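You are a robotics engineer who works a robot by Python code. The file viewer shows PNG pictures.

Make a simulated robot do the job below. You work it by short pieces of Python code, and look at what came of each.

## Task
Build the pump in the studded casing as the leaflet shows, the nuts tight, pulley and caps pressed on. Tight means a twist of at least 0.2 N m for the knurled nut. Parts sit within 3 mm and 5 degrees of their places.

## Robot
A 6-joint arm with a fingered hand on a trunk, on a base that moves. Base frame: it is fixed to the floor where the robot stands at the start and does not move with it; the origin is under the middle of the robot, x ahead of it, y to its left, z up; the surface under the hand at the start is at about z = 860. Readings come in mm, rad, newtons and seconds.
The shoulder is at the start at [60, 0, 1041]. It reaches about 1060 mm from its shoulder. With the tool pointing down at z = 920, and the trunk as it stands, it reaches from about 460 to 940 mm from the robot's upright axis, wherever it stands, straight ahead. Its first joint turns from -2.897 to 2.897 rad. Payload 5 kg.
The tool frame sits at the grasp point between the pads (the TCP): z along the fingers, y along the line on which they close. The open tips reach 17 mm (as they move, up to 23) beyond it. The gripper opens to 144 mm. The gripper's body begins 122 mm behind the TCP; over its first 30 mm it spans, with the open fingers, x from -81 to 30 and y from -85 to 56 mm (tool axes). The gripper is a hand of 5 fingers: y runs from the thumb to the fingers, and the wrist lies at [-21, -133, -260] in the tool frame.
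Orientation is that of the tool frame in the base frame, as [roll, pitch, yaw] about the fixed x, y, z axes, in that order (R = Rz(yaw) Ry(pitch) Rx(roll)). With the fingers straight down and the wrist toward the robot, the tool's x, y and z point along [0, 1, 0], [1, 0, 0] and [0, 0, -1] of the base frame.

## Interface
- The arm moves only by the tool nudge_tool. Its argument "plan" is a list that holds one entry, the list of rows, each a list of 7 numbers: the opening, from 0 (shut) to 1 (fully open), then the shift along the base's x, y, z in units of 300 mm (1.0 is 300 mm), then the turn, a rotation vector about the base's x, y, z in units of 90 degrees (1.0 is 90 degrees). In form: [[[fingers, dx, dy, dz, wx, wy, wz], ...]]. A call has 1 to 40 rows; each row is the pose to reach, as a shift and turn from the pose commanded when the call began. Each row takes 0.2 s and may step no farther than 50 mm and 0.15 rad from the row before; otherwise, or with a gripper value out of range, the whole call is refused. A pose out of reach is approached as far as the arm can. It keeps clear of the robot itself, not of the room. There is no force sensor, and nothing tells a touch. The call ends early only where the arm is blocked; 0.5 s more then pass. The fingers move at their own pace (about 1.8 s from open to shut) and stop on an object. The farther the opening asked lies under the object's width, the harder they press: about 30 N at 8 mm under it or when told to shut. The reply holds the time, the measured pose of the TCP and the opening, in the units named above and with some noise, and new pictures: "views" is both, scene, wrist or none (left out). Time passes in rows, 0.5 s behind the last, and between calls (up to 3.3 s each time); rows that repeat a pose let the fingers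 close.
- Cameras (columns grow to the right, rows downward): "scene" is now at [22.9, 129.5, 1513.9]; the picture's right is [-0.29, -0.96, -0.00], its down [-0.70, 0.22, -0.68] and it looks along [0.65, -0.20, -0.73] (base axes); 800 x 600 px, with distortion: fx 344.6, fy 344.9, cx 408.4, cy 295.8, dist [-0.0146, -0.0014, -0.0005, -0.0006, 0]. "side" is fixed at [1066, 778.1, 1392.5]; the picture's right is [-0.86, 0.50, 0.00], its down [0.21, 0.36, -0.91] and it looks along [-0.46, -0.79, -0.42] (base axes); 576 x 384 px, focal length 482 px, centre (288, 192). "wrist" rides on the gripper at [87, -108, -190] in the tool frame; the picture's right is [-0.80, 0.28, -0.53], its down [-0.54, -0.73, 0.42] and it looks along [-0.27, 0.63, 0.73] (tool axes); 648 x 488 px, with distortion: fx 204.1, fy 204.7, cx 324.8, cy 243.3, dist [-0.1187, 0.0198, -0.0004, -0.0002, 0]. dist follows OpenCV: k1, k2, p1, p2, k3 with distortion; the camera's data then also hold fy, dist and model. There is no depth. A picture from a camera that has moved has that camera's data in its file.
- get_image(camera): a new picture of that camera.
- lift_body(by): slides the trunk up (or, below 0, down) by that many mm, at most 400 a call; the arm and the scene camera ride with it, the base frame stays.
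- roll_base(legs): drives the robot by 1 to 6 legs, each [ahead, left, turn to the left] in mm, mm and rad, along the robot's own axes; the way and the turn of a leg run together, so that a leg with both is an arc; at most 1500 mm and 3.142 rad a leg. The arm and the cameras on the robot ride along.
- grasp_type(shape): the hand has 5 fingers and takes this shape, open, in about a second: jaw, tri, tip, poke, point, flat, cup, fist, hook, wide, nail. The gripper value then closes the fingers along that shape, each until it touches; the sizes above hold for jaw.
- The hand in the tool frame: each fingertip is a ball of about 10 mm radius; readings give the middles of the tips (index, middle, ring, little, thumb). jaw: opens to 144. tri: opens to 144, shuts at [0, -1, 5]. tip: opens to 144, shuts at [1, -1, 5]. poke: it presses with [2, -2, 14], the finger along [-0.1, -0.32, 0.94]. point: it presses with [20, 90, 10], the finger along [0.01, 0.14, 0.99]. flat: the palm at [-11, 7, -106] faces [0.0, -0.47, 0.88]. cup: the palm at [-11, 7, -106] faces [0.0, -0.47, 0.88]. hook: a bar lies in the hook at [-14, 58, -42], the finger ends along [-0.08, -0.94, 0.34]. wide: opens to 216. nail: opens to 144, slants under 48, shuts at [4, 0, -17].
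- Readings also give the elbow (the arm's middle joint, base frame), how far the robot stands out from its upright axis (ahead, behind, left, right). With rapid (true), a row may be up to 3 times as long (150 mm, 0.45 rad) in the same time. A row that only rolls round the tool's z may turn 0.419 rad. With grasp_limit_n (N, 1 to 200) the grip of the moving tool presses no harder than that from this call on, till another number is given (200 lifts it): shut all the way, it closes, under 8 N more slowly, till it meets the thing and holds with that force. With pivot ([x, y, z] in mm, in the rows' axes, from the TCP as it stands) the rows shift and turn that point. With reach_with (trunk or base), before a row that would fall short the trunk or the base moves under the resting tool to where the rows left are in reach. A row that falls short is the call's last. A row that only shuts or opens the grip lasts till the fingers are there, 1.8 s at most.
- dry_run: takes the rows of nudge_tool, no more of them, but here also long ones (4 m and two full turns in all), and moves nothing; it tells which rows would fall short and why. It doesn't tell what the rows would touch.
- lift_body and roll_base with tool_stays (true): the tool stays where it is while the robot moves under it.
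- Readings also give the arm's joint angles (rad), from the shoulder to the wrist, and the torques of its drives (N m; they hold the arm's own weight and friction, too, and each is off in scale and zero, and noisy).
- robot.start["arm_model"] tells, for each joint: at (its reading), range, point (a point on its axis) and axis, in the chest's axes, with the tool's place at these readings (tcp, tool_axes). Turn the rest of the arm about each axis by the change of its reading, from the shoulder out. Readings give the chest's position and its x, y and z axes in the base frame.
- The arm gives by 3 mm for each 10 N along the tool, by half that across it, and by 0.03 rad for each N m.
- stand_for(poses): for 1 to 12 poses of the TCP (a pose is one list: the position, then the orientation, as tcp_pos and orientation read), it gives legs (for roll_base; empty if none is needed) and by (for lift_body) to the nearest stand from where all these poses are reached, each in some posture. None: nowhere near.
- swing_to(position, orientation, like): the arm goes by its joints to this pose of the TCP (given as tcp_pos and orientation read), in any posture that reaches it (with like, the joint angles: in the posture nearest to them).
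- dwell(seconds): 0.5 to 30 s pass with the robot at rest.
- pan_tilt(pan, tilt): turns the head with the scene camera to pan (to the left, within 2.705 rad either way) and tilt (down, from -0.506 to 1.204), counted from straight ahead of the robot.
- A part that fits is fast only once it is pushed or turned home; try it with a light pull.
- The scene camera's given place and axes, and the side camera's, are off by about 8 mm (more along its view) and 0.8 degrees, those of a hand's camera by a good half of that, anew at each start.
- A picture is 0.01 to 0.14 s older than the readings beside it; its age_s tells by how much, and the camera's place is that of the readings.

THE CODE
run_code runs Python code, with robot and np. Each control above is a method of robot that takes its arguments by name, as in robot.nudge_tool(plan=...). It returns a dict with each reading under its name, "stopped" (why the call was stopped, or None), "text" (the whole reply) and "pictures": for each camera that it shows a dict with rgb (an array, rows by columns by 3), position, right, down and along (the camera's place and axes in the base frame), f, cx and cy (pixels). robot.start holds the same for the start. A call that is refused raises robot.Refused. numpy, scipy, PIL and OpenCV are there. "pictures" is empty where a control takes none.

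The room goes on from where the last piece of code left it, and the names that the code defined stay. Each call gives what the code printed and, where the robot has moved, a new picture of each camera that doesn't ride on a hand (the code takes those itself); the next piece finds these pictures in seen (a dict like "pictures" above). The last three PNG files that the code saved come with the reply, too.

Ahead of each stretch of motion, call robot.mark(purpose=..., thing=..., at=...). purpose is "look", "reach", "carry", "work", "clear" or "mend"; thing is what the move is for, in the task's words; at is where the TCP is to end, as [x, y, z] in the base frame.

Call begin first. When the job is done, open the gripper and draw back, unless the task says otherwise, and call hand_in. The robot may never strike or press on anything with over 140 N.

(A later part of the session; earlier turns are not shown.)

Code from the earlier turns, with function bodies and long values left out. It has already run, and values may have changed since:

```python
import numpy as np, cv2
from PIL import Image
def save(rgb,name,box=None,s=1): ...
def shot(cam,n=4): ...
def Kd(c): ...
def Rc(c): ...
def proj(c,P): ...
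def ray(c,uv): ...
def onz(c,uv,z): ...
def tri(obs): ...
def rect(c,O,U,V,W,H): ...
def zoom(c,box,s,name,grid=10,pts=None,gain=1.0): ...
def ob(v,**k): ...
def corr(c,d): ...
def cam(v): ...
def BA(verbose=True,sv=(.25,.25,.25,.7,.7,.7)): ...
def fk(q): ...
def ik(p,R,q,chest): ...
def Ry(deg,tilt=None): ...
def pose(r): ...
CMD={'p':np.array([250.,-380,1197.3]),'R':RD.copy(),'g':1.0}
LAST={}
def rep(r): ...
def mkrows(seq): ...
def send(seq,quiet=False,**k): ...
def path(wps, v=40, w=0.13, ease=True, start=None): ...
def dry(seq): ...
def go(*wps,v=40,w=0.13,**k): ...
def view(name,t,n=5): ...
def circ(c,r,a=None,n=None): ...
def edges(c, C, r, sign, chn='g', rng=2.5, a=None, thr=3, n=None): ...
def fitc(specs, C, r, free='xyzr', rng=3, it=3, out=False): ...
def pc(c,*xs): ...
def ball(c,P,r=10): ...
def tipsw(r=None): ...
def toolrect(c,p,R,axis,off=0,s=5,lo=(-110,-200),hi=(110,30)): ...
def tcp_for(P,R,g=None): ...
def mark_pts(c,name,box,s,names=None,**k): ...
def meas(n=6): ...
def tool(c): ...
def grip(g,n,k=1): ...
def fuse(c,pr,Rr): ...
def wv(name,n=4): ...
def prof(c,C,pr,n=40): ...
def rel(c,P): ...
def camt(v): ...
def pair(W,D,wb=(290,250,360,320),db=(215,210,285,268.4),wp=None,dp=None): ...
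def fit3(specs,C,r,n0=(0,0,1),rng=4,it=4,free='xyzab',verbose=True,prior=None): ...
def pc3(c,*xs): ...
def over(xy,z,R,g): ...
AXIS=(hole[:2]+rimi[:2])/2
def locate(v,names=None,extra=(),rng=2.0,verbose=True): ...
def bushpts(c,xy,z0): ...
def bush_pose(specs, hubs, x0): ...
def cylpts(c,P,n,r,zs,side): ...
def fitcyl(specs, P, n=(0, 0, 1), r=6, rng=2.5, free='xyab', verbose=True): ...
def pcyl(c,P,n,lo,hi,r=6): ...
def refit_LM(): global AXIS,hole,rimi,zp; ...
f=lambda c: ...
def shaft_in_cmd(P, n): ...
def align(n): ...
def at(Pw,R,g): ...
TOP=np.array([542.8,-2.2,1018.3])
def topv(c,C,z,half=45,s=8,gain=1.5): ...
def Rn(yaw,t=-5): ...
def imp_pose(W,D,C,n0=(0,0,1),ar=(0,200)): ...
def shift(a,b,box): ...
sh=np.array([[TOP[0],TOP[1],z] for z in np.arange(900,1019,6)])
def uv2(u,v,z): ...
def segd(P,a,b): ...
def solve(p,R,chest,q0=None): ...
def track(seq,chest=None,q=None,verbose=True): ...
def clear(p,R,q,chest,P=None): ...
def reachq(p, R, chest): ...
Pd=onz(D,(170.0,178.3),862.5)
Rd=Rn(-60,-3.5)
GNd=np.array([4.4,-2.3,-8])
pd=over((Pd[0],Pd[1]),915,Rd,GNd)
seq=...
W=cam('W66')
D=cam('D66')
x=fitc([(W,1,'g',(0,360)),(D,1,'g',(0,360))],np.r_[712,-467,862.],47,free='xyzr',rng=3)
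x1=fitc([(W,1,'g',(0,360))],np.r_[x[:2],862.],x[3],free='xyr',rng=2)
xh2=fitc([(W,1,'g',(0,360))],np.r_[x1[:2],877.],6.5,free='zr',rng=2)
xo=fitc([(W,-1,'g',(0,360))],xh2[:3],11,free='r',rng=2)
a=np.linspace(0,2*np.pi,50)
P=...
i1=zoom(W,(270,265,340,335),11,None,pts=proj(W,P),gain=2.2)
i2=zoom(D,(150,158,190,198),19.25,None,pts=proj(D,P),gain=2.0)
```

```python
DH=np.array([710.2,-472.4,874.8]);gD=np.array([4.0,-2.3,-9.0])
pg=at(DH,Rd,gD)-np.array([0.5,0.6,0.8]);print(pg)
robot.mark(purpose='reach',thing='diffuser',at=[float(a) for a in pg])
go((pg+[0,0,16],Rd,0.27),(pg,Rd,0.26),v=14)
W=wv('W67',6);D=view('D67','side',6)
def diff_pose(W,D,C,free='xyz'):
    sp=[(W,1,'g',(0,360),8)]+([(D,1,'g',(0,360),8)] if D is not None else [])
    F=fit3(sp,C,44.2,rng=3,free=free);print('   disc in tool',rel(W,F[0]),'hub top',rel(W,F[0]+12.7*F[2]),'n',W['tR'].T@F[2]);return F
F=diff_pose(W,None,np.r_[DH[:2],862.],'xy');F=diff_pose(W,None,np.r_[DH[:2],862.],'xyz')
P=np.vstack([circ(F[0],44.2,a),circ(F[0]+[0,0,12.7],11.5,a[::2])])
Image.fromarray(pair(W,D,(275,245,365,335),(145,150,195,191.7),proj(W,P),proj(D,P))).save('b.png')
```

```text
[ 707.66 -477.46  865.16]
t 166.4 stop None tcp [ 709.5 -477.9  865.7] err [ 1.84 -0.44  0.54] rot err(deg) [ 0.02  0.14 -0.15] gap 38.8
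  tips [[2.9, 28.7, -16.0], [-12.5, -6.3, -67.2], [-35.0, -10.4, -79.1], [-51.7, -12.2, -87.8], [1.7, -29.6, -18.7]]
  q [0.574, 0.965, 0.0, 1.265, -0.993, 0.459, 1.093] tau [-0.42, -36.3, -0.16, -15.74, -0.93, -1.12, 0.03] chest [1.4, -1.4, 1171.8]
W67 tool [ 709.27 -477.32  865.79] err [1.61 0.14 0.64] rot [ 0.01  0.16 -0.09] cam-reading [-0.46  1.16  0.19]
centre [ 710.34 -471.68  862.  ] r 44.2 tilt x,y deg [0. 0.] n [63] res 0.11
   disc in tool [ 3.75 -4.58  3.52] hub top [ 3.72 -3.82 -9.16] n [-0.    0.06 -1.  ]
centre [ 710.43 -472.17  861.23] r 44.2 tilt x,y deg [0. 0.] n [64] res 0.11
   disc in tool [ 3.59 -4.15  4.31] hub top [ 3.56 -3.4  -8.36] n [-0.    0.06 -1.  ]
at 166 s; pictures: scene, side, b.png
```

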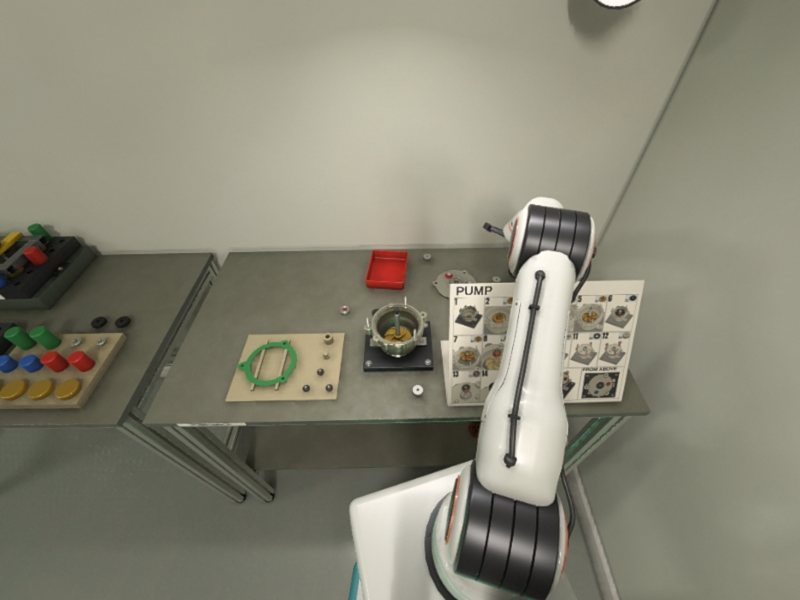

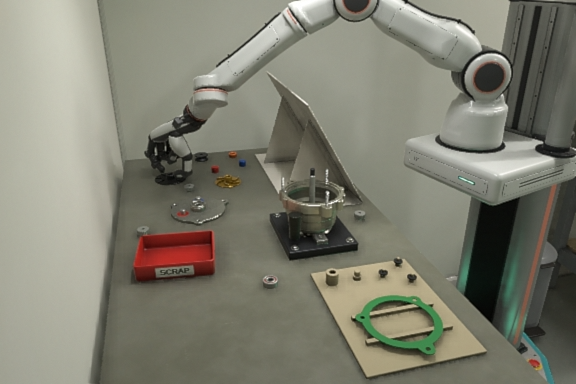

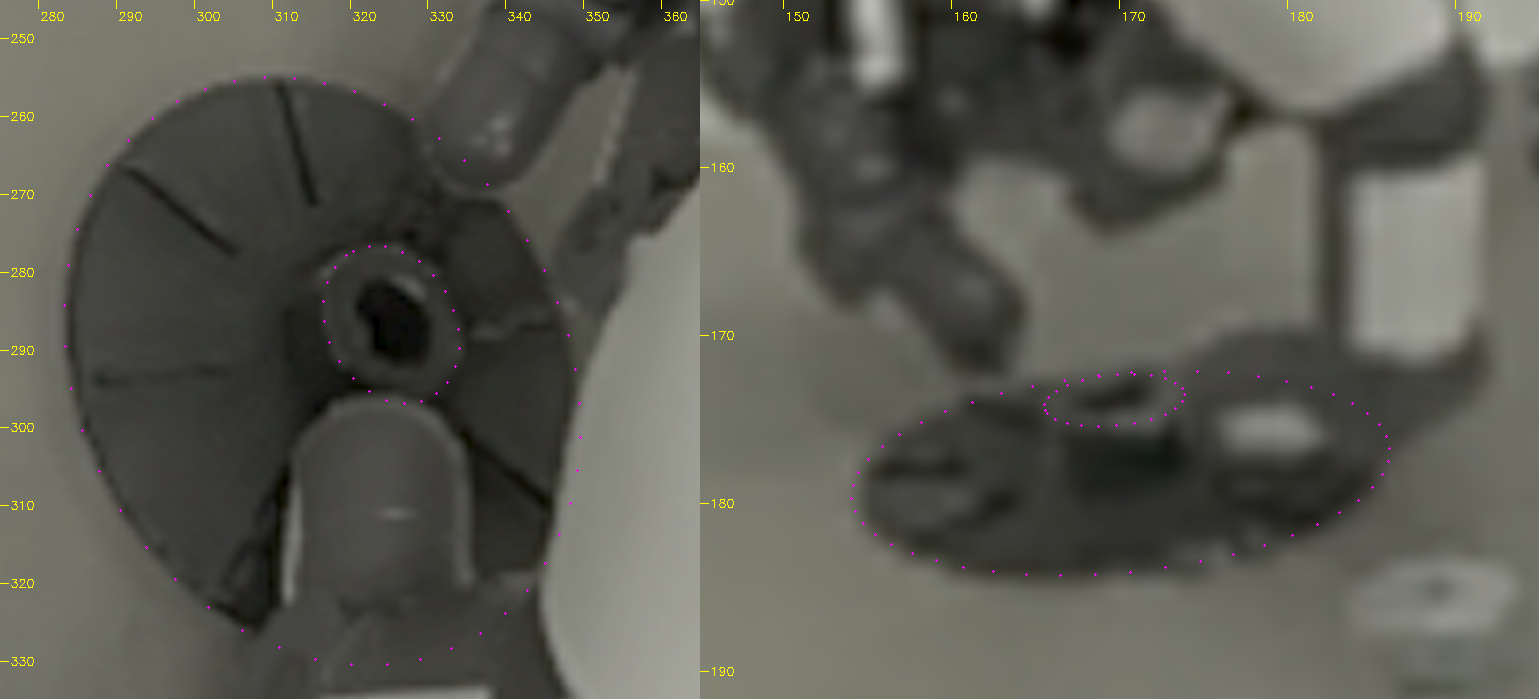

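```python
grip(0,18,3)
W=wv('W68',4);F=diff_pose(W,None,np.r_[DH[:2],862.],'xyz')
robot.mark(purpose='carry',thing='diffuser',at=[543.,-7.,980.])
p=CMD['p'].copy()
send([(p+[0,0,z],Rd,0) for z in (2,5,9,14,19)],grasp_limit_n=18)
W=wv('W69',6);D=view('D69','side',6)
F=diff_pose(W,D,W['tp']+W['tR']@np.array([3.6,-3,7]),'xyzab')
P=np.vstack([circ(F[0],44.2,a,F[2]),circ(F[0]+12.7*F[2],11.5,a[::2],F[2])])
Image.fromarray(pair(W,D,(275,245,365,335),(145,145,195,186.7),proj(W,P),proj(D,P))).save('c.png')
```

```text
t 168.7 stop None tcp [ 709.5 -477.8  866.1] err [ 1.84 -0.34  0.94] rot err(deg) [ 0.02  0.14 -0.15] gap 10.0
  tips [[4.4, 13.2, -14.7], [-12.2, -5.3, -78.7], [-35.0, -9.4, -89.3], [-50.9, -10.5, -96.8], [2.7, -21.0, -17.2]]
  q [0.574, 0.965, 0.0, 1.267, -0.995, 0.459, 1.094] tau [-0.56, -36.01, -0.15, -15.89, -0.86, -1.09, -0.03] chest [1.3, -1.3, 1171.8]
W68 tool [ 709.27 -477.23  866.19] err [1.61 0.23 1.03] rot [-0.01  0.14 -0.09] cam-reading [-0.46  1.14  0.17]
centre [ 710.86 -470.75  861.41] r 44.2 tilt x,y deg [0. 0.] n [66] res 0.19
   disc in tool [ 4.62 -5.1   4.46] hub top [ 4.59 -4.33 -8.21] n [-0.    0.06 -1.  ]
t 170.1 stop None tcp [ 707.6 -477.6  884. ] err [-0.06 -0.14 -0.16] rot err(deg) [ 0.15  0.15 -0.26] gap 10.0
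  tips [[4.4, 13.2, -14.7], [-11.7, -4.2, -83.6], [-34.8, -7.6, -92.5], [-52.0, -8.6, -100.6], [2.7, -21.0, -17.2]]
  q [0.574, 0.934, 0.0, 1.276, -0.958, 0.478, 1.045] tau [-0.65, -35.33, 0.05, -15.9, -0.81, -1.08, -0.03] chest [1.3, -1.3, 1171.9]
W69 tool [ 707.87 -477.67  884.04] err [ 0.21 -0.21 -0.12] rot [ 0.1   0.2  -0.22] cam-reading [ 0.53 -0.14  0.08]
centre [ 709.66 -472.06  878.1 ] r 44.2 tilt x,y deg [0.11 0.84] n [60, 59] res 0.19
   disc in tool [ 4.36 -4.31  5.69] hub top [ 4.45 -3.73 -6.99] n [ 0.01  0.05 -1.  ]
at 170 s; pictures: scene, side, c.png
```

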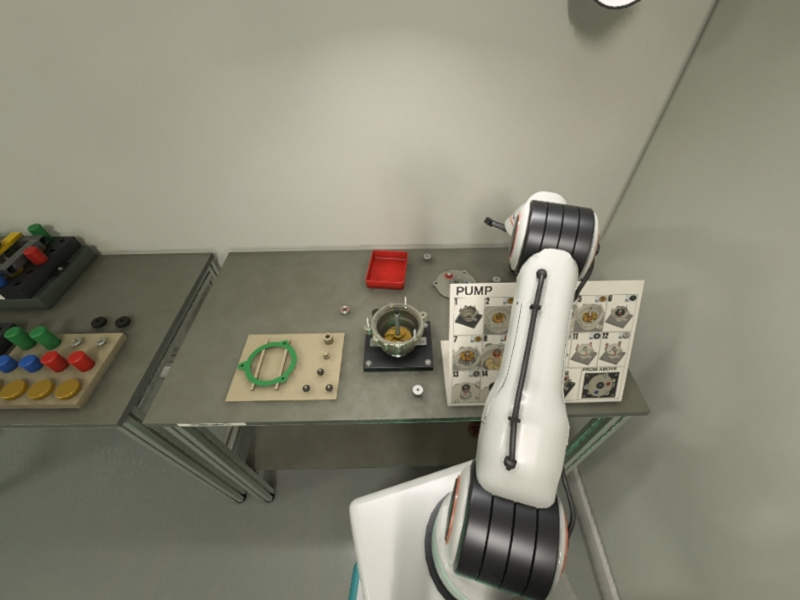

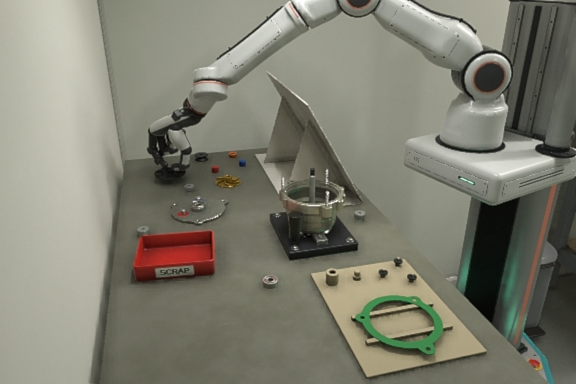

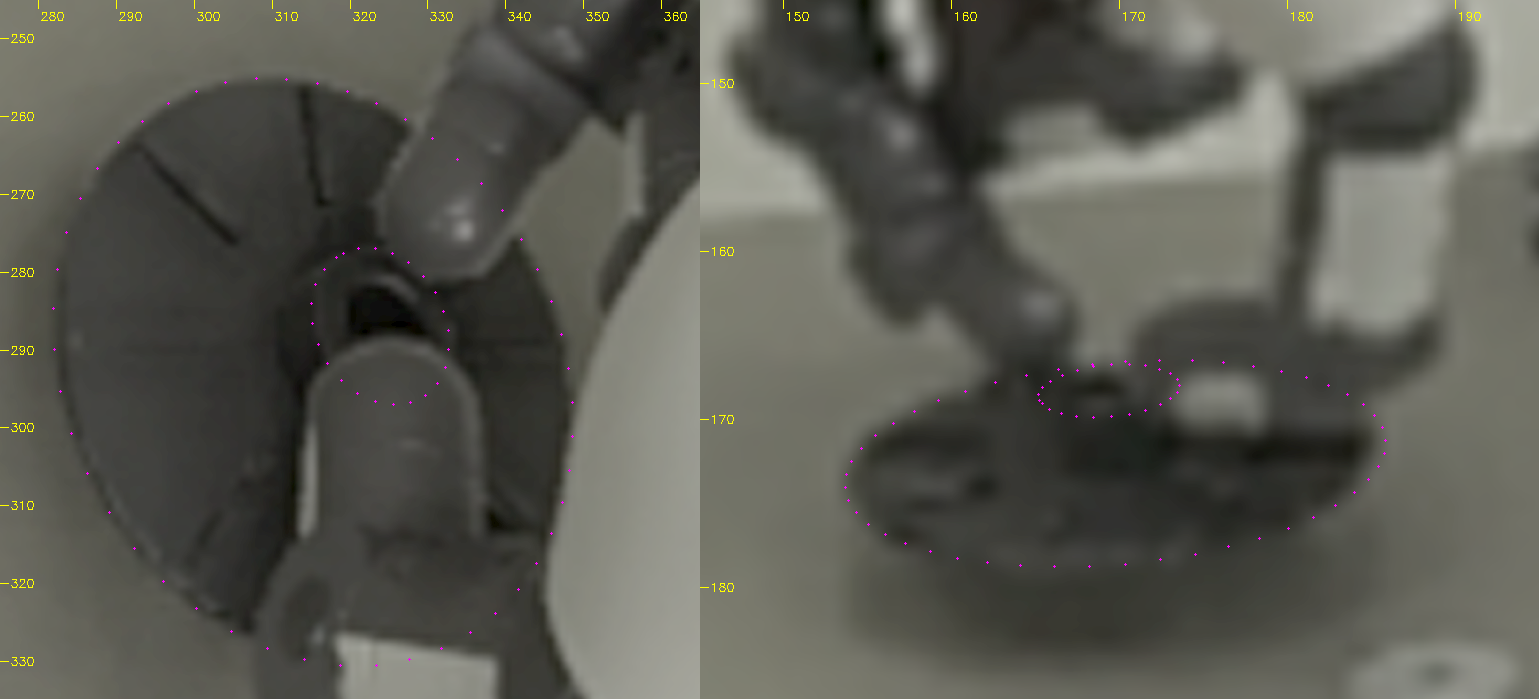

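```python
gI=rel(W,F[0]);nI=W['tR'].T@F[2]
R8=align(Rd@(0.5*nI+0.5*Rd.T@np.array([0,0,1.])))@Rd
pT=at(TOP+[0,0,10],R8,gI);print(pT)
seq=path([((708,-465,930),None,0),((705,-300,1010),R8,0),((655,-90,1048),R8,0),((570,-12,1048),R8,0),(pT,R8,0)],v=34)
track(seq+[(pT-[0,0,z],R8,0) for z in (20,40,55)])
robot.mark(purpose='carry',thing='diffuser',at=[float(x) for x in pT])
send(seq,grasp_limit_n=18)
W=wv('W70');W=locate('W70');D=view('D70','side');S=view('S70','scene')
F=diff_pose(W,D,W['tp']+W['tR']@gI,'xyzab')
P=np.vstack([circ(F[0],44.2,a,F[2]),circ(F[0]+12.7*F[2],11.5,a[::2],F[2]),sh])
Image.fromarray(pair(W,D,(265,245,365,345),(275,130,355,196.7),proj(W,P),proj(D,P))).save('b.png');Image.fromarray(W['rgb']).save('a.png')
zoom(S,(360,270,440,350),9,'c.png',pts=proj(S,P),gain=1.5)
```

```text
[ 541.01   -7.85 1034.2 ]
rows 23 worst clearance (20, 'hand', 20) max joint step 0.08 q end [-0.28  0.18  0.    2.24 -1.27  0.96  1.83]
t 175.0 stop None tcp [ 541.5   -7.2 1035.1] err [0.49 0.65 0.9 ] rot err(deg) [-0.09  0.04 -0.09] gap 9.9
  tips [[4.4, 13.2, -14.7], [-11.7, -4.2, -83.6], [-34.8, -7.6, -92.5], [-52.0, -8.6, -100.6], [2.7, -21.0, -17.2]]
  q [-0.271, 0.072, 0.0, 2.197, -1.199, 1.063, 1.635] tau [0.02, -17.07, -0.05, -14.04, -1.78, 0.13, -0.01] chest [0.9, 1.0, 1170.4]
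W70 tool [ 541.82   -7.7  1034.62] err [0.82 0.15 0.42] rot [-0.08  0.07 -0.12] cam-reading [ 0.65 -1.01 -0.96]
W70 located by 4 d [ 0.04 -0.65 -0.02 -0.05  0.45  0.1 ] res 0.1 tool [ 542.33   -7.94 1034.96] err [ 1.33 -0.09  0.76]
centre [ 544.43   -2.65 1028.37] r 44.2 tilt x,y deg [0.17 1.19] n [59, 70] res 0.12
   disc in tool [ 4.44 -3.89  6.4 ] hub top [ 4.63 -3.41 -6.29] n [ 0.01  0.04 -1.  ]
at 175 s; pictures: scene, side, b.png, a.png, c.png
```

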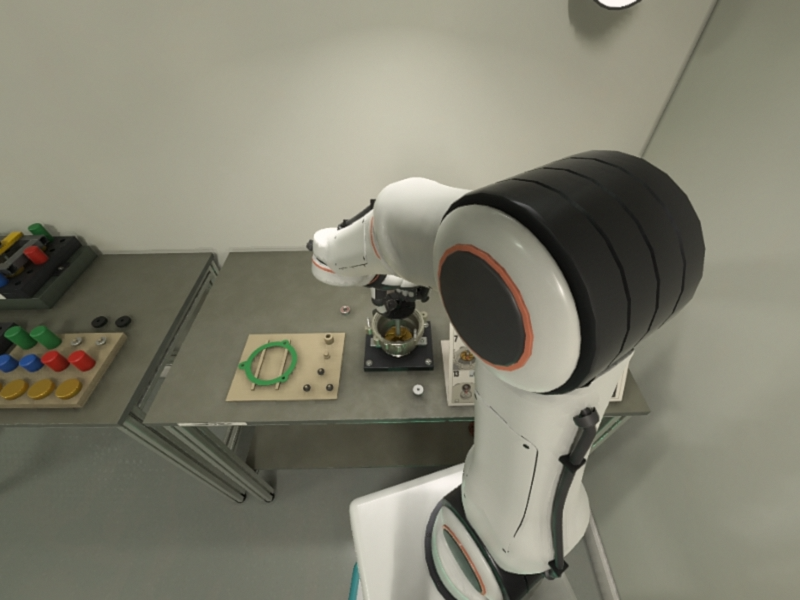

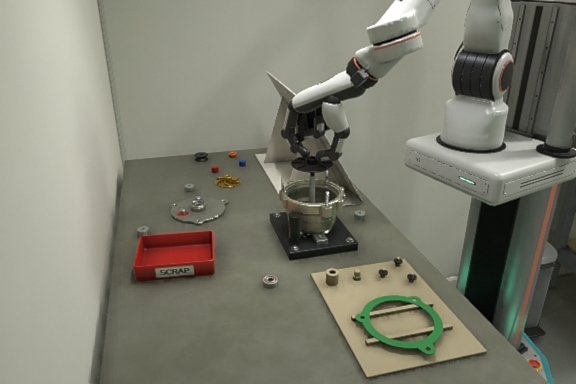

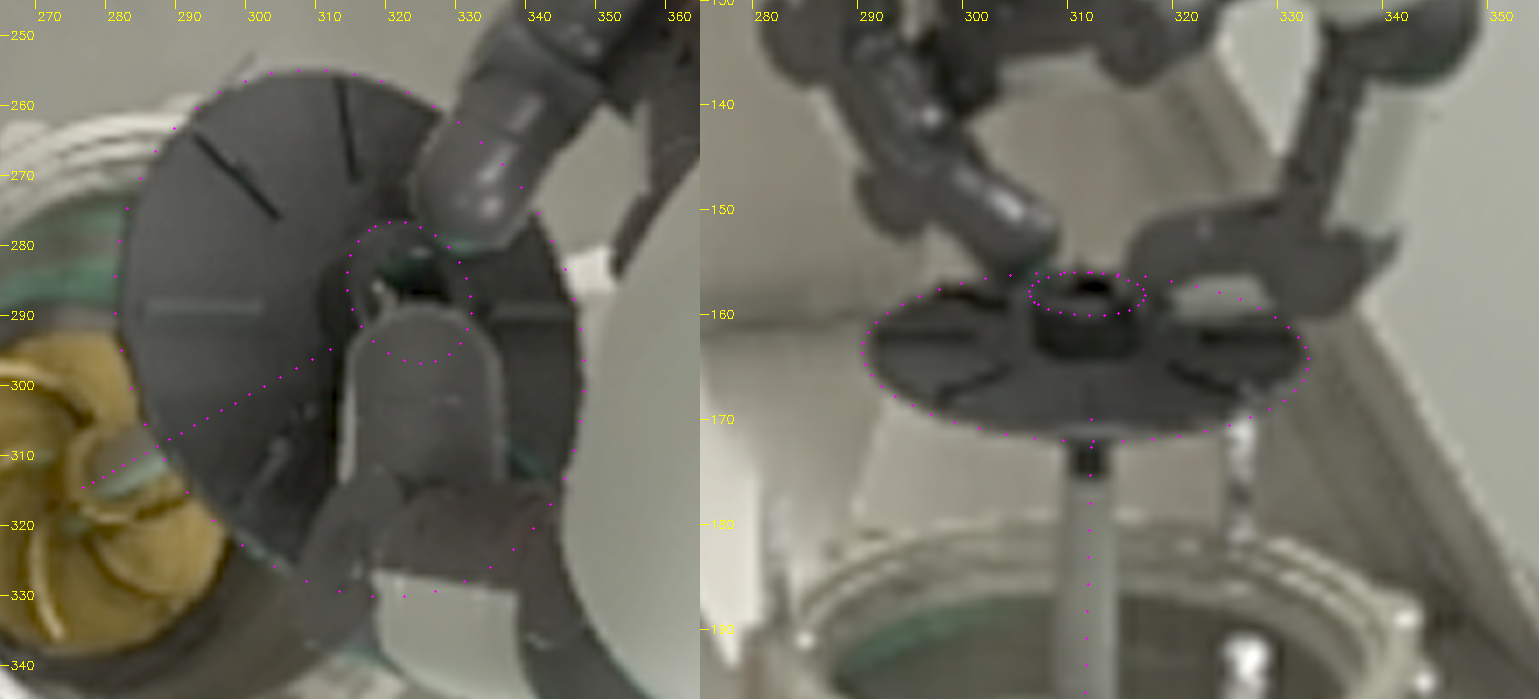

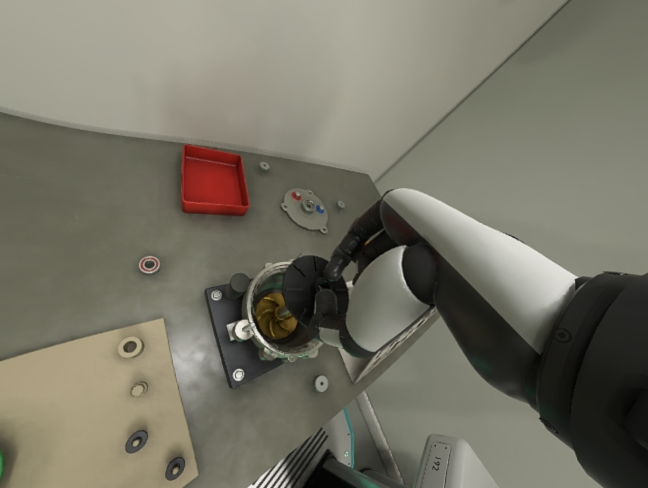

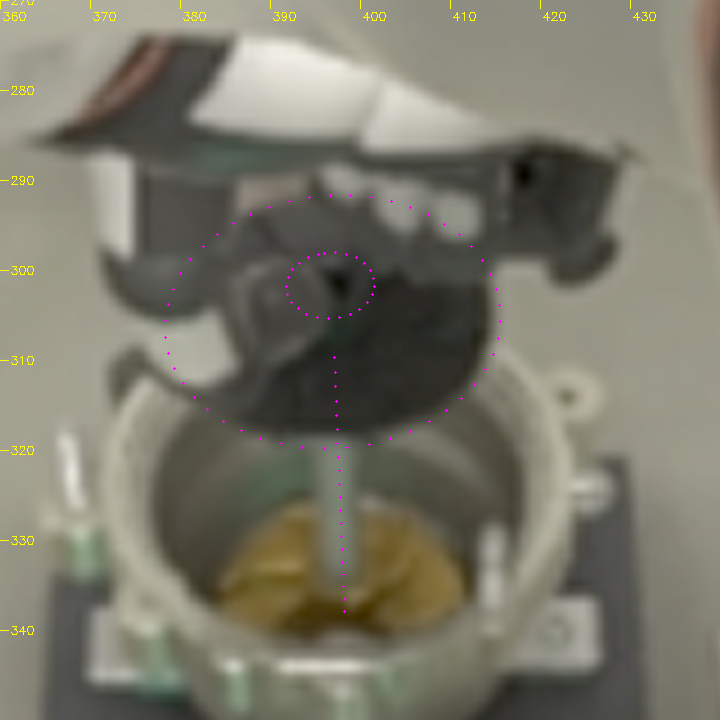

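```python
S=locate('S70',['wFL','wFR','nut1','bear'],rng=2.5)
cy=fitcyl([(D,975,1003),(S,935,990)],np.r_[TOP[:2],1000],free='xy')
cy=fitcyl([(D,975,1003),(S,935,990),(W,918,935)],np.r_[TOP[:2],1018],free='xyab')
F2=fit3([(W,1,'g',(0,360),8),(D,1,'g',(0,360),8),(S,1,'g',(130,290),8)],F[0],44.2,rng=2,free='xyzab')
xh=fitc([(D,1,'g',(0,360))],F[0],44.2,free='xz',rng=2)
P=np.vstack([circ(F2[0],44.2,a,F2[2]),circ(F2[0]+12.7*F2[2],11.5,a[::2],F2[2]),sh])
zoom(S,(360,270,440,350),9,'a.png',pts=proj(S,P),gain=1.5);None
```

```text
S70 located by 4 d [ 0.16  0.01 -2.43  0.82  0.31  0.96] res 0.2
axis at 1000.0 [543.27  -2.68] tilt [0. 0.] r 6.0 [19, 19, 26, 3] res 0.14
axis at 1018.0 [544.21  -0.56] tilt [0.5 2.1] r 6.0 [18, 18, 28, 7, 12, 12] res 0.13
centre [ 544.7    -2.24 1028.96] r 44.2 tilt x,y deg [0.91 0.84] n [62, 71, 37] res 0.21
circle [ 544.22   -2.65 1027.96   44.2 ] n [76] res 0.25
at 175 s; pictures: a.png
```

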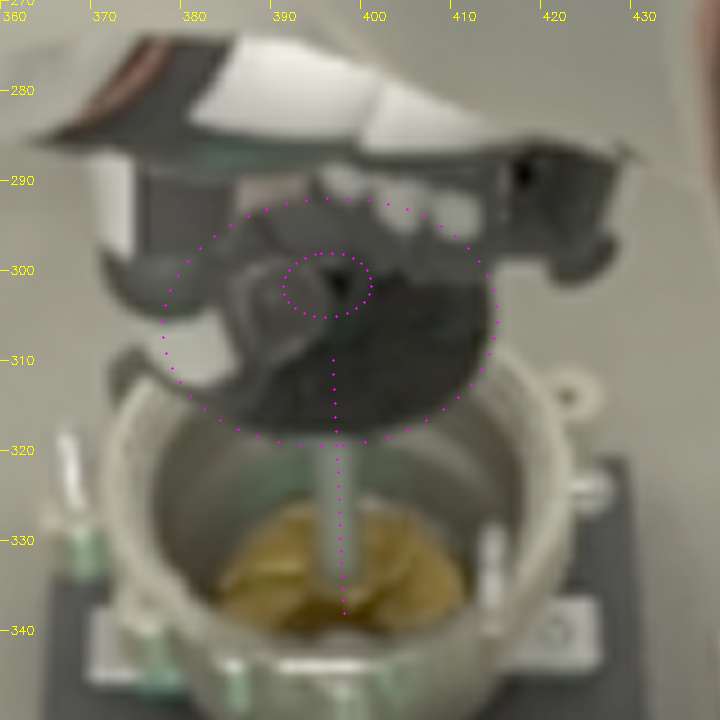

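```python
R9=align(np.array([np.tan(np.radians(0.3)),np.tan(np.radians(0.9)),1]))@CMD['R']
p0=CMD['p']+CMD['R']@gI-R9@gI+np.array([-1.3,0.4,0])
robot.mark(purpose='carry',thing='diffuser',at=[float(p0[0]),float(p0[1]),980.])
go((p0+[0,0,-6],R9,0),(p0+[0,0,-30],R9,0),v=6,grasp_limit_n=18)
W=wv('W71');W=locate('W71');D=view('D71','side')
F=diff_pose(W,D,W['tp']+W['tR']@gI,'xyzab')
Image.fromarray(pair(W,D,(265,245,365,345),(275,140,355,206.7))).save('b.png')
```

```text
t 177.1 stop None tcp [ 538.7   -7.9 1005.5] err [-0.98 -0.36  1.4 ] rot err(deg) [ 0.1   0.18 -0.14] gap 9.3
  tips [[4.4, 13.2, -14.7], [-12.2, -2.7, -82.7], [-36.2, -5.5, -93.3], [-53.5, -8.2, -99.5], [3.0, -22.5, -17.4]]
  q [-0.264, 0.112, 0.0, 2.234, -1.216, 0.984, 1.735] tau [-0.07, -17.6, -0.1, -12.98, -1.86, 0.25, 0.05] chest [0.9, 1.1, 1170.4]
W71 tool [ 539.32   -8.3  1004.95] err [-0.36 -0.75  0.85] rot [ 0.09  0.1  -0.15] cam-reading [ 1.24 -0.8  -1.1 ]
W71 located by 4 d [-0.76  0.14 -0.53 -0.25  0.08  0.15] res 0.1 tool [ 539.58   -7.4  1004.86] err [-0.1   0.14  0.76]
centre [541.8   -1.32 998.26] r 44.2 tilt x,y deg [0.01 0.67] n [46, 69] res 0.18
   disc in tool [ 4.85 -4.44  6.51] hub top [ 5.12 -4.05 -6.18] n [ 0.02  0.03 -1.  ]
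at 177 s; pictures: scene, side, b.png
```

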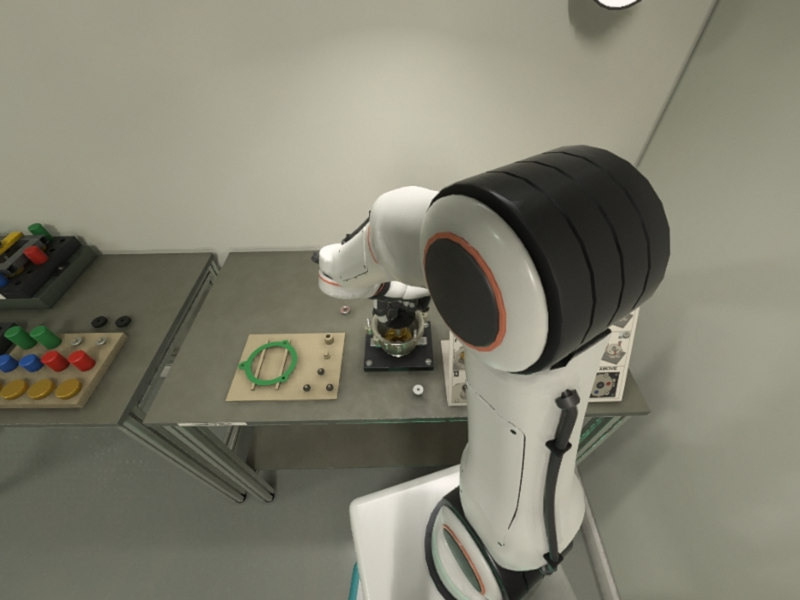

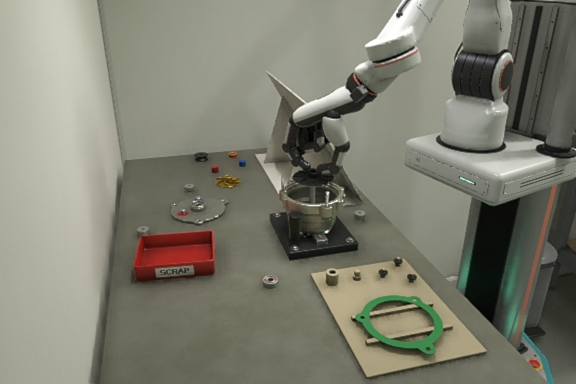

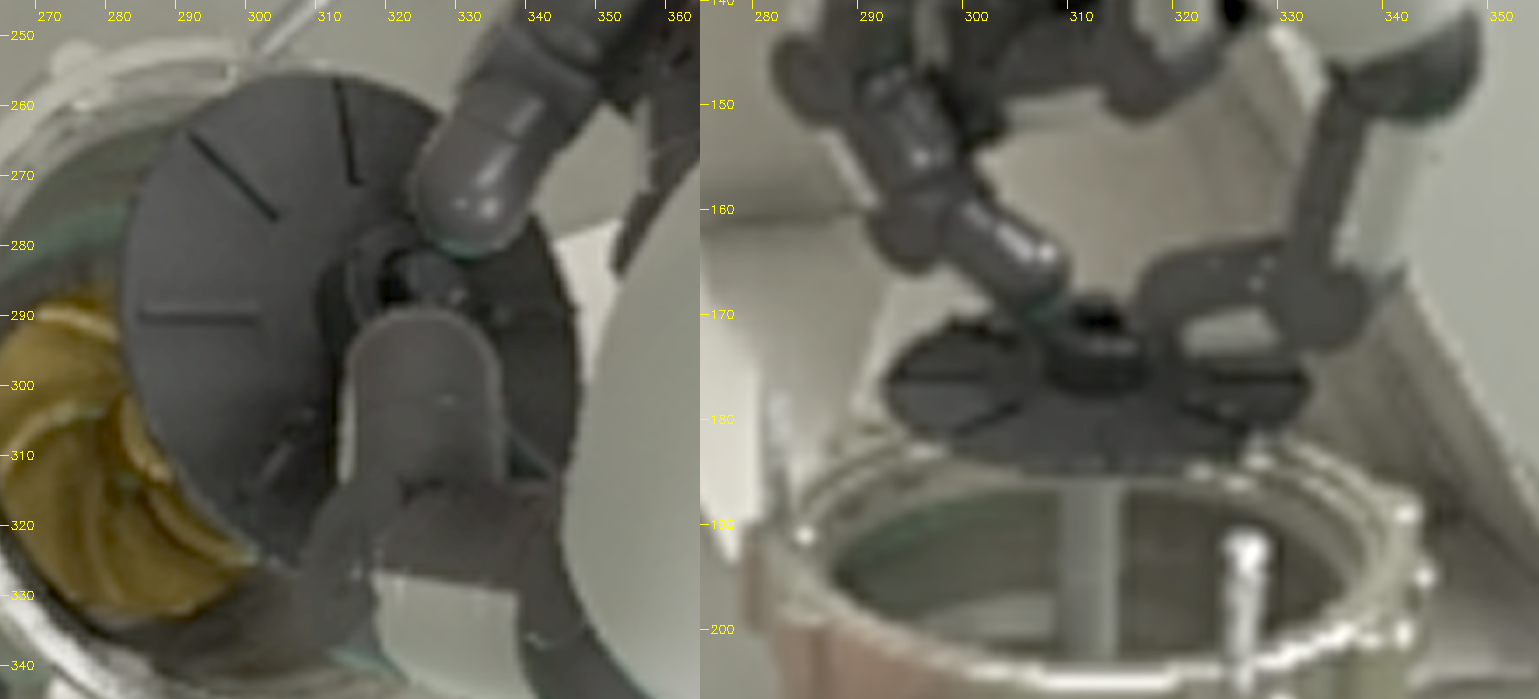

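```python
p1=CMD['p']+np.array([0.9,-0.4,0]);p1[2]=974
go((CMD['p']+[0.9,-0.4,-6],None,0),(p1,None,0),v=9,grasp_limit_n=18,quiet=True)
robot.mark(purpose='clear',thing='diffuser',at=[float(p1[0]),float(p1[1]),1050.])
send([(p1,CMD['R'],0.2)]*1+[(p1+[0,0,2],CMD['R'],0.22)])
W=wv('W72');W=locate('W72');D=view('D72','side');i2=pair(W,D,(250,240,360,350),(275,150,355,216.7))
Image.fromarray(i2).save('c.png')
x=fitc([(W,1,'g',(0,360))],np.r_[AXIS,928.],6.5,free='z',rng=3)
```

```text
t 180.2 stop None tcp [540.5  -8.3 976.4] err [-0.08 -0.36  0.4 ] rot err(deg) [ 0.16  0.08 -0.14] gap 30.9
  tips [[2.9, 25.9, -15.4], [-12.7, -6.2, -67.9], [-35.1, -10.4, -78.9], [-52.5, -10.9, -87.3], [2.7, -26.7, -17.0]]
  q [-0.26, 0.173, 0.0, 2.246, -1.26, 0.934, 1.833] tau [-0.42, -17.47, 0.03, -12.43, -1.6, 0.58, 0.04] chest [1.0, 1.1, 1170.4]
W72 tool [541.06  -8.94 976.21] err [ 0.49 -1.    0.21] rot [ 0.09  0.03 -0.14] cam-reading [ 1.13 -1.28 -0.37]
W72 located by 4 d [-0.48 -0.18 -0.54 -0.08  0.18 -0.08] res 0.1 tool [541.43  -8.32 976.43] err [ 0.85 -0.38  0.43]
circle [542.72  -1.69 933.23   6.5 ] n [31] res 0.59
at 180 s; pictures: scene, side, c.png
```

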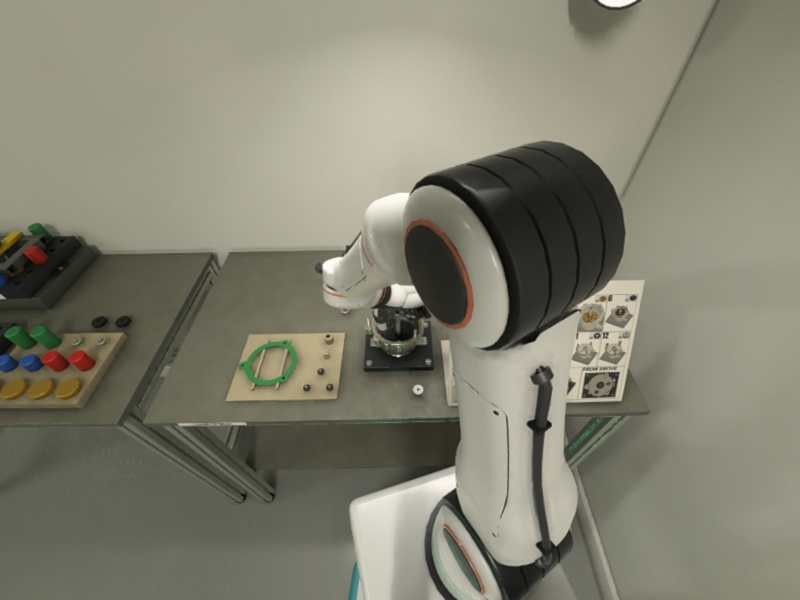

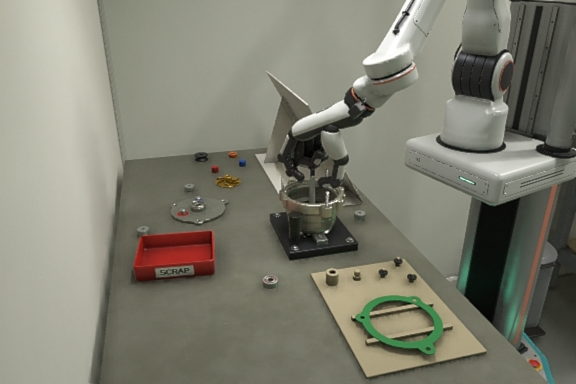

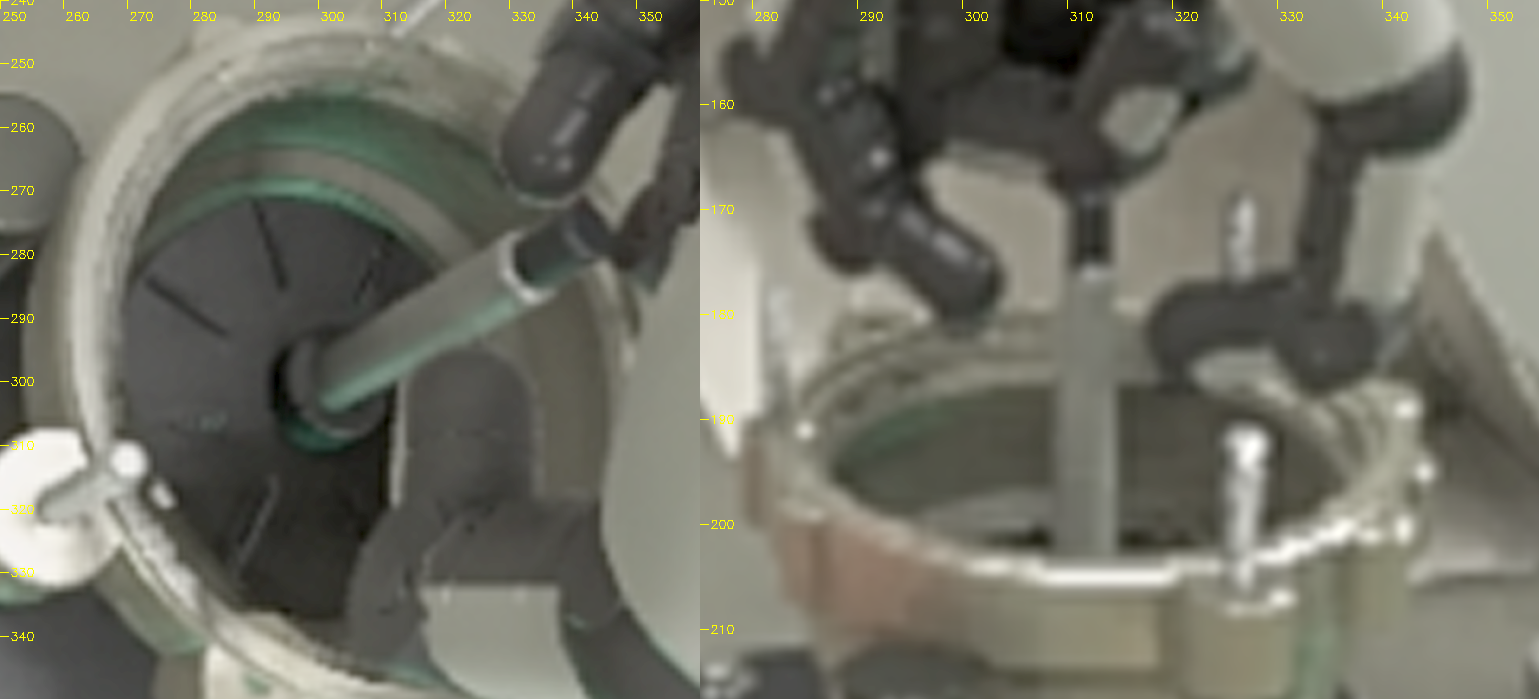

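```python
x=fitc([(W,1,'g',(270,400))],np.r_[AXIS,916.],44.2,free='z',rng=3)
P=np.vstack([circ(np.r_[AXIS,916.],44.2,a),circ(np.r_[AXIS,928.7],11.5,a[::2])])
zoom(W,(255,255,335,345),9,'a.png',pts=proj(W,P),gain=2)
W6=cam('W66');D6=cam('D66');W5=cam('W65')
W7=cam('W67')
for nm,c in (('66',W6),('67',W7)):
    x=fitc([(c,-1,'y',(0,360)),(D6,-1,'y',(0,360))],np.r_[579.7,-366.8,862.],36,free='xyz',rng=4)
zoom(W6,(220,330,460,488),6,'b.png',grid=10,gain=1.4);zoom(W7,(220,310,460,488),6,'c.png',grid=10,gain=1.4);None
```

```text
circle [542.72  -1.69 921.41  44.2 ] n [30] res 0.11
circle [ 579.94 -367.    861.02   36.  ] n [64, 77] res 0.19
circle [ 580.48 -366.5   861.22   36.  ] n [59, 77] res 0.19
at 180 s; pictures: a.png, b.png, c.png
```

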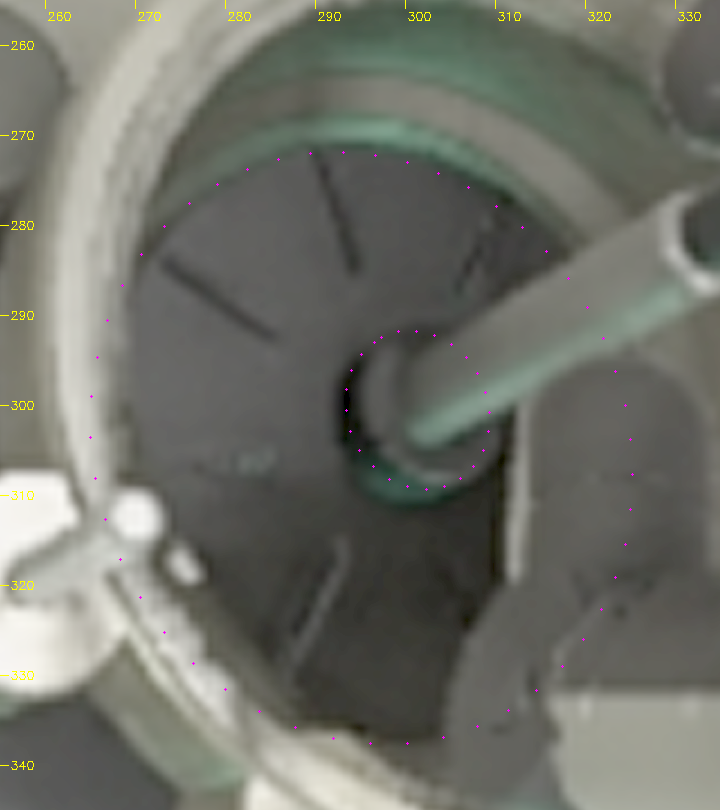

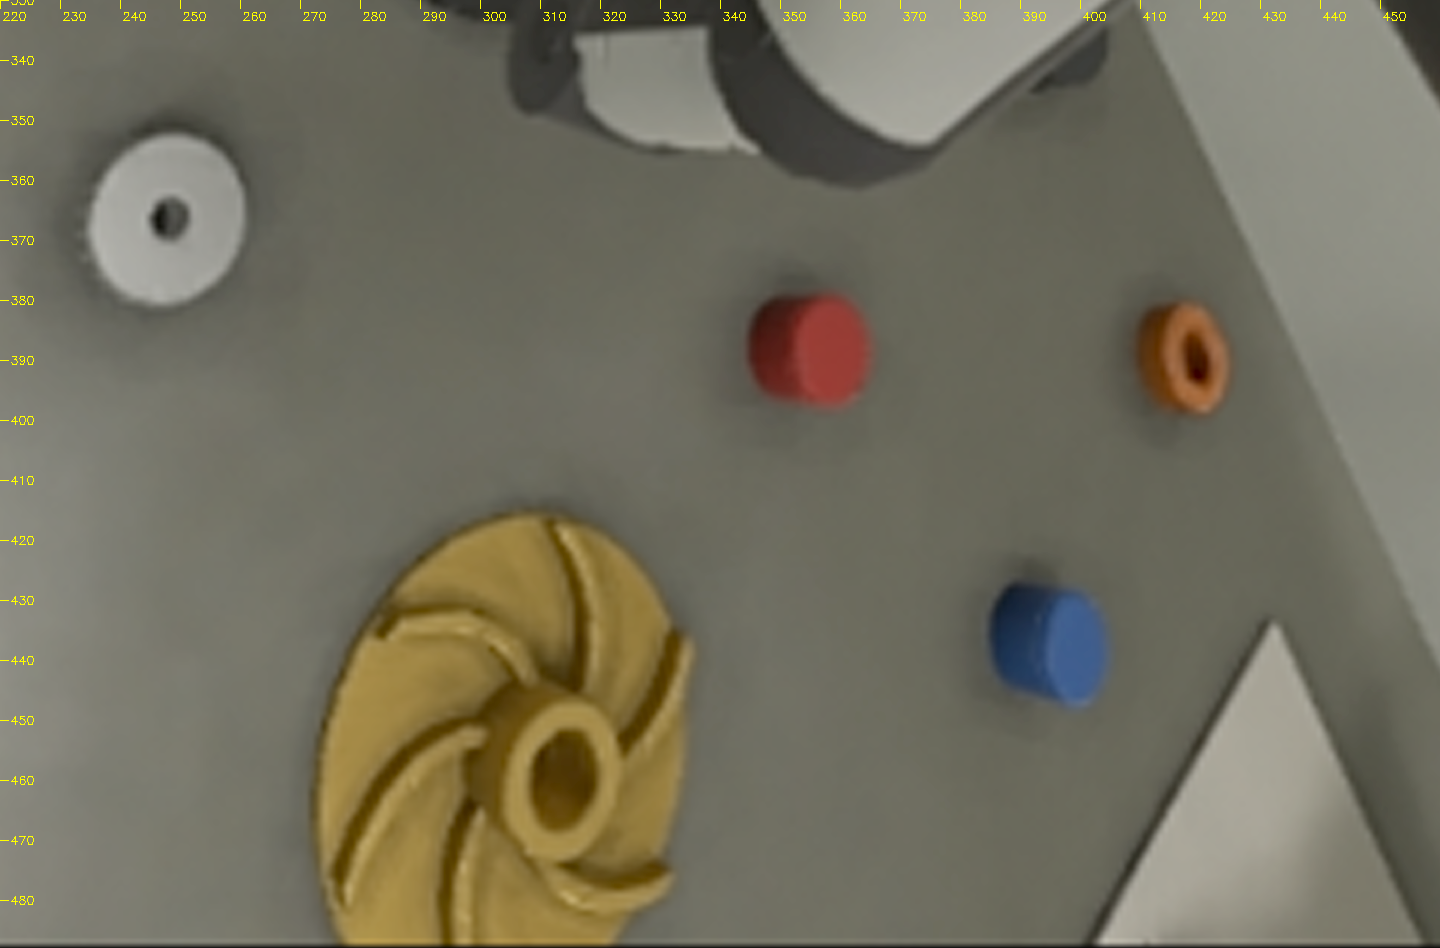

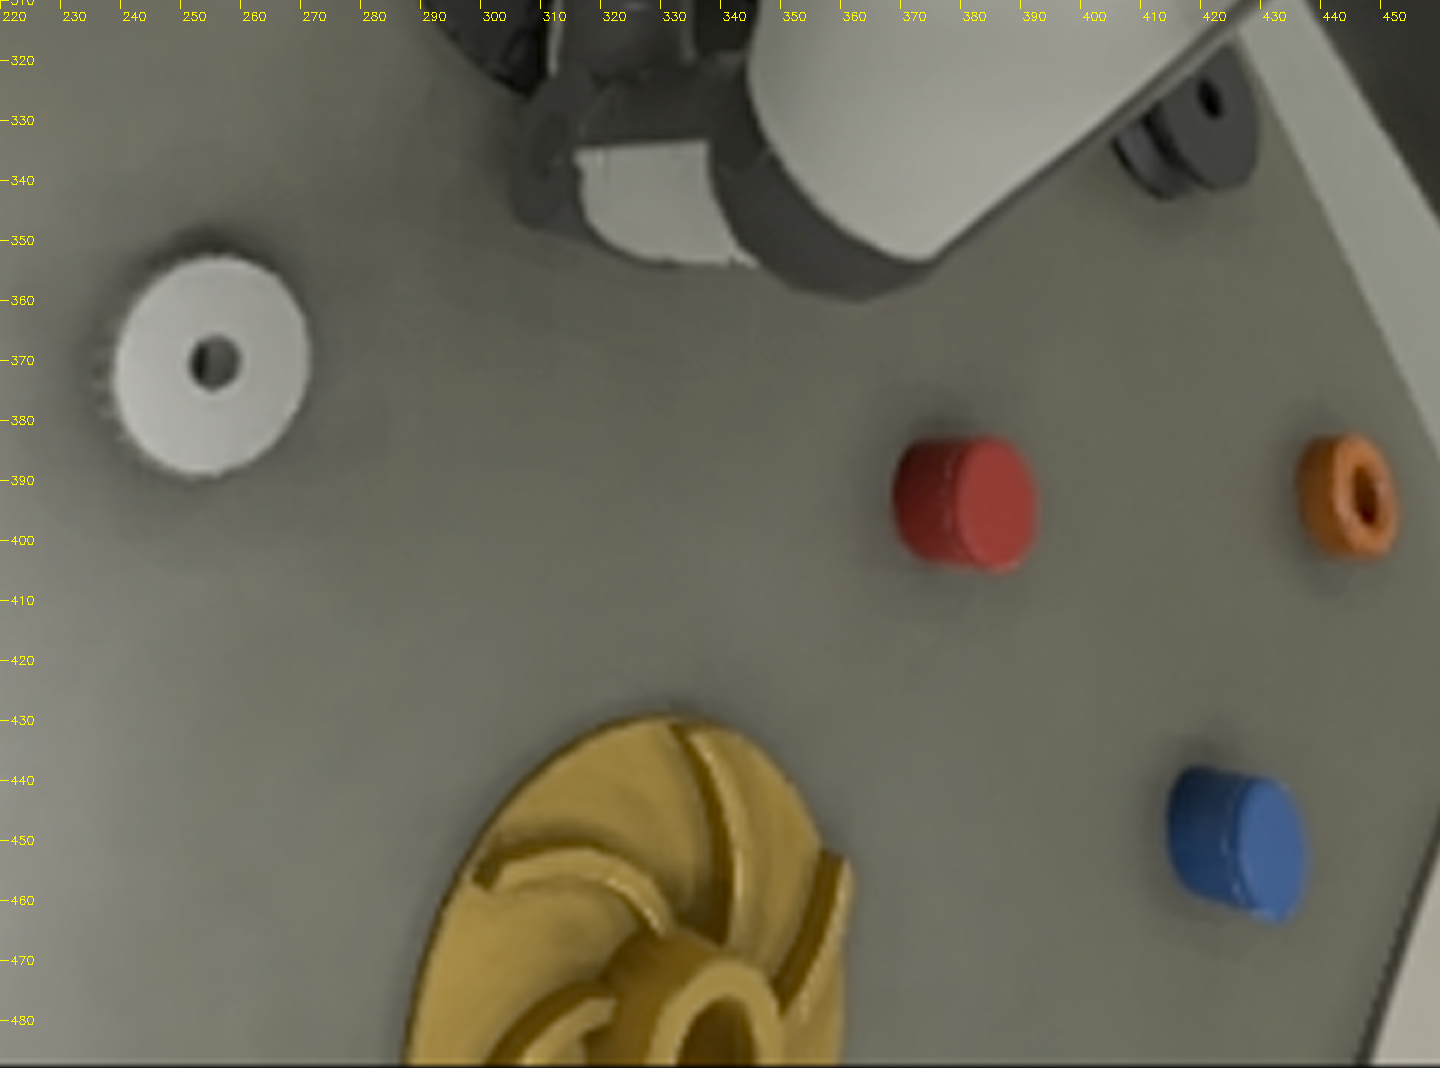

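```python
x=fitc([(W,-1,'g',(60,230))],np.r_[AXIS,931.],11.5,free='z',rng=2)
x=fitc([(W,-1,'g',(60,230))],np.r_[AXIS,931.],11.5,free='xyz',rng=2)
cy=fitcyl([(W,940,1000),(D,975,1003)],np.r_[TOP[:2],931],free='xyab')
x=fitc([(W,-1,'g',(60,230))],np.r_[cy[0][:2],931.],11.5,free='z',rng=2)
P=np.vstack([circ(x[:3]-[0,0,12.7],44.2,a),circ(x[:3],11.5,a[::2]),circ(x[:3],6.5,a[::2]),circ(x[:3]-[0,0,11.5],11.5,a[::2])])
i1=zoom(W,(275,265,325,325),13,None,pts=proj(W,P),gain=2.2)
i2=zoom(W5,(220,360,560,488),4,None,grid=20,gain=1.3)
i3=zoom(cam('D66'),(245,60,375,215),5,None,gain=1.3)
Image.fromarray(np.hstack([i1[:775],i3[:775]])).save('a.png');Image.fromarray(i2).save('b.png')
```

```text
circle [542.72  -1.69 933.63  11.5 ] n [41] res 0.3
circle [540.72  -9.13 920.06  11.5 ] n [42] res 0.1
axis at 931.0 [542.88  -7.42] tilt [0.07 3.93] r 6.0 [40, 40, 13, 17] res 0.15
circle [542.88  -7.42 934.56  11.5 ] n [24] res 0.55
at 180 s; pictures: a.png, b.png
```

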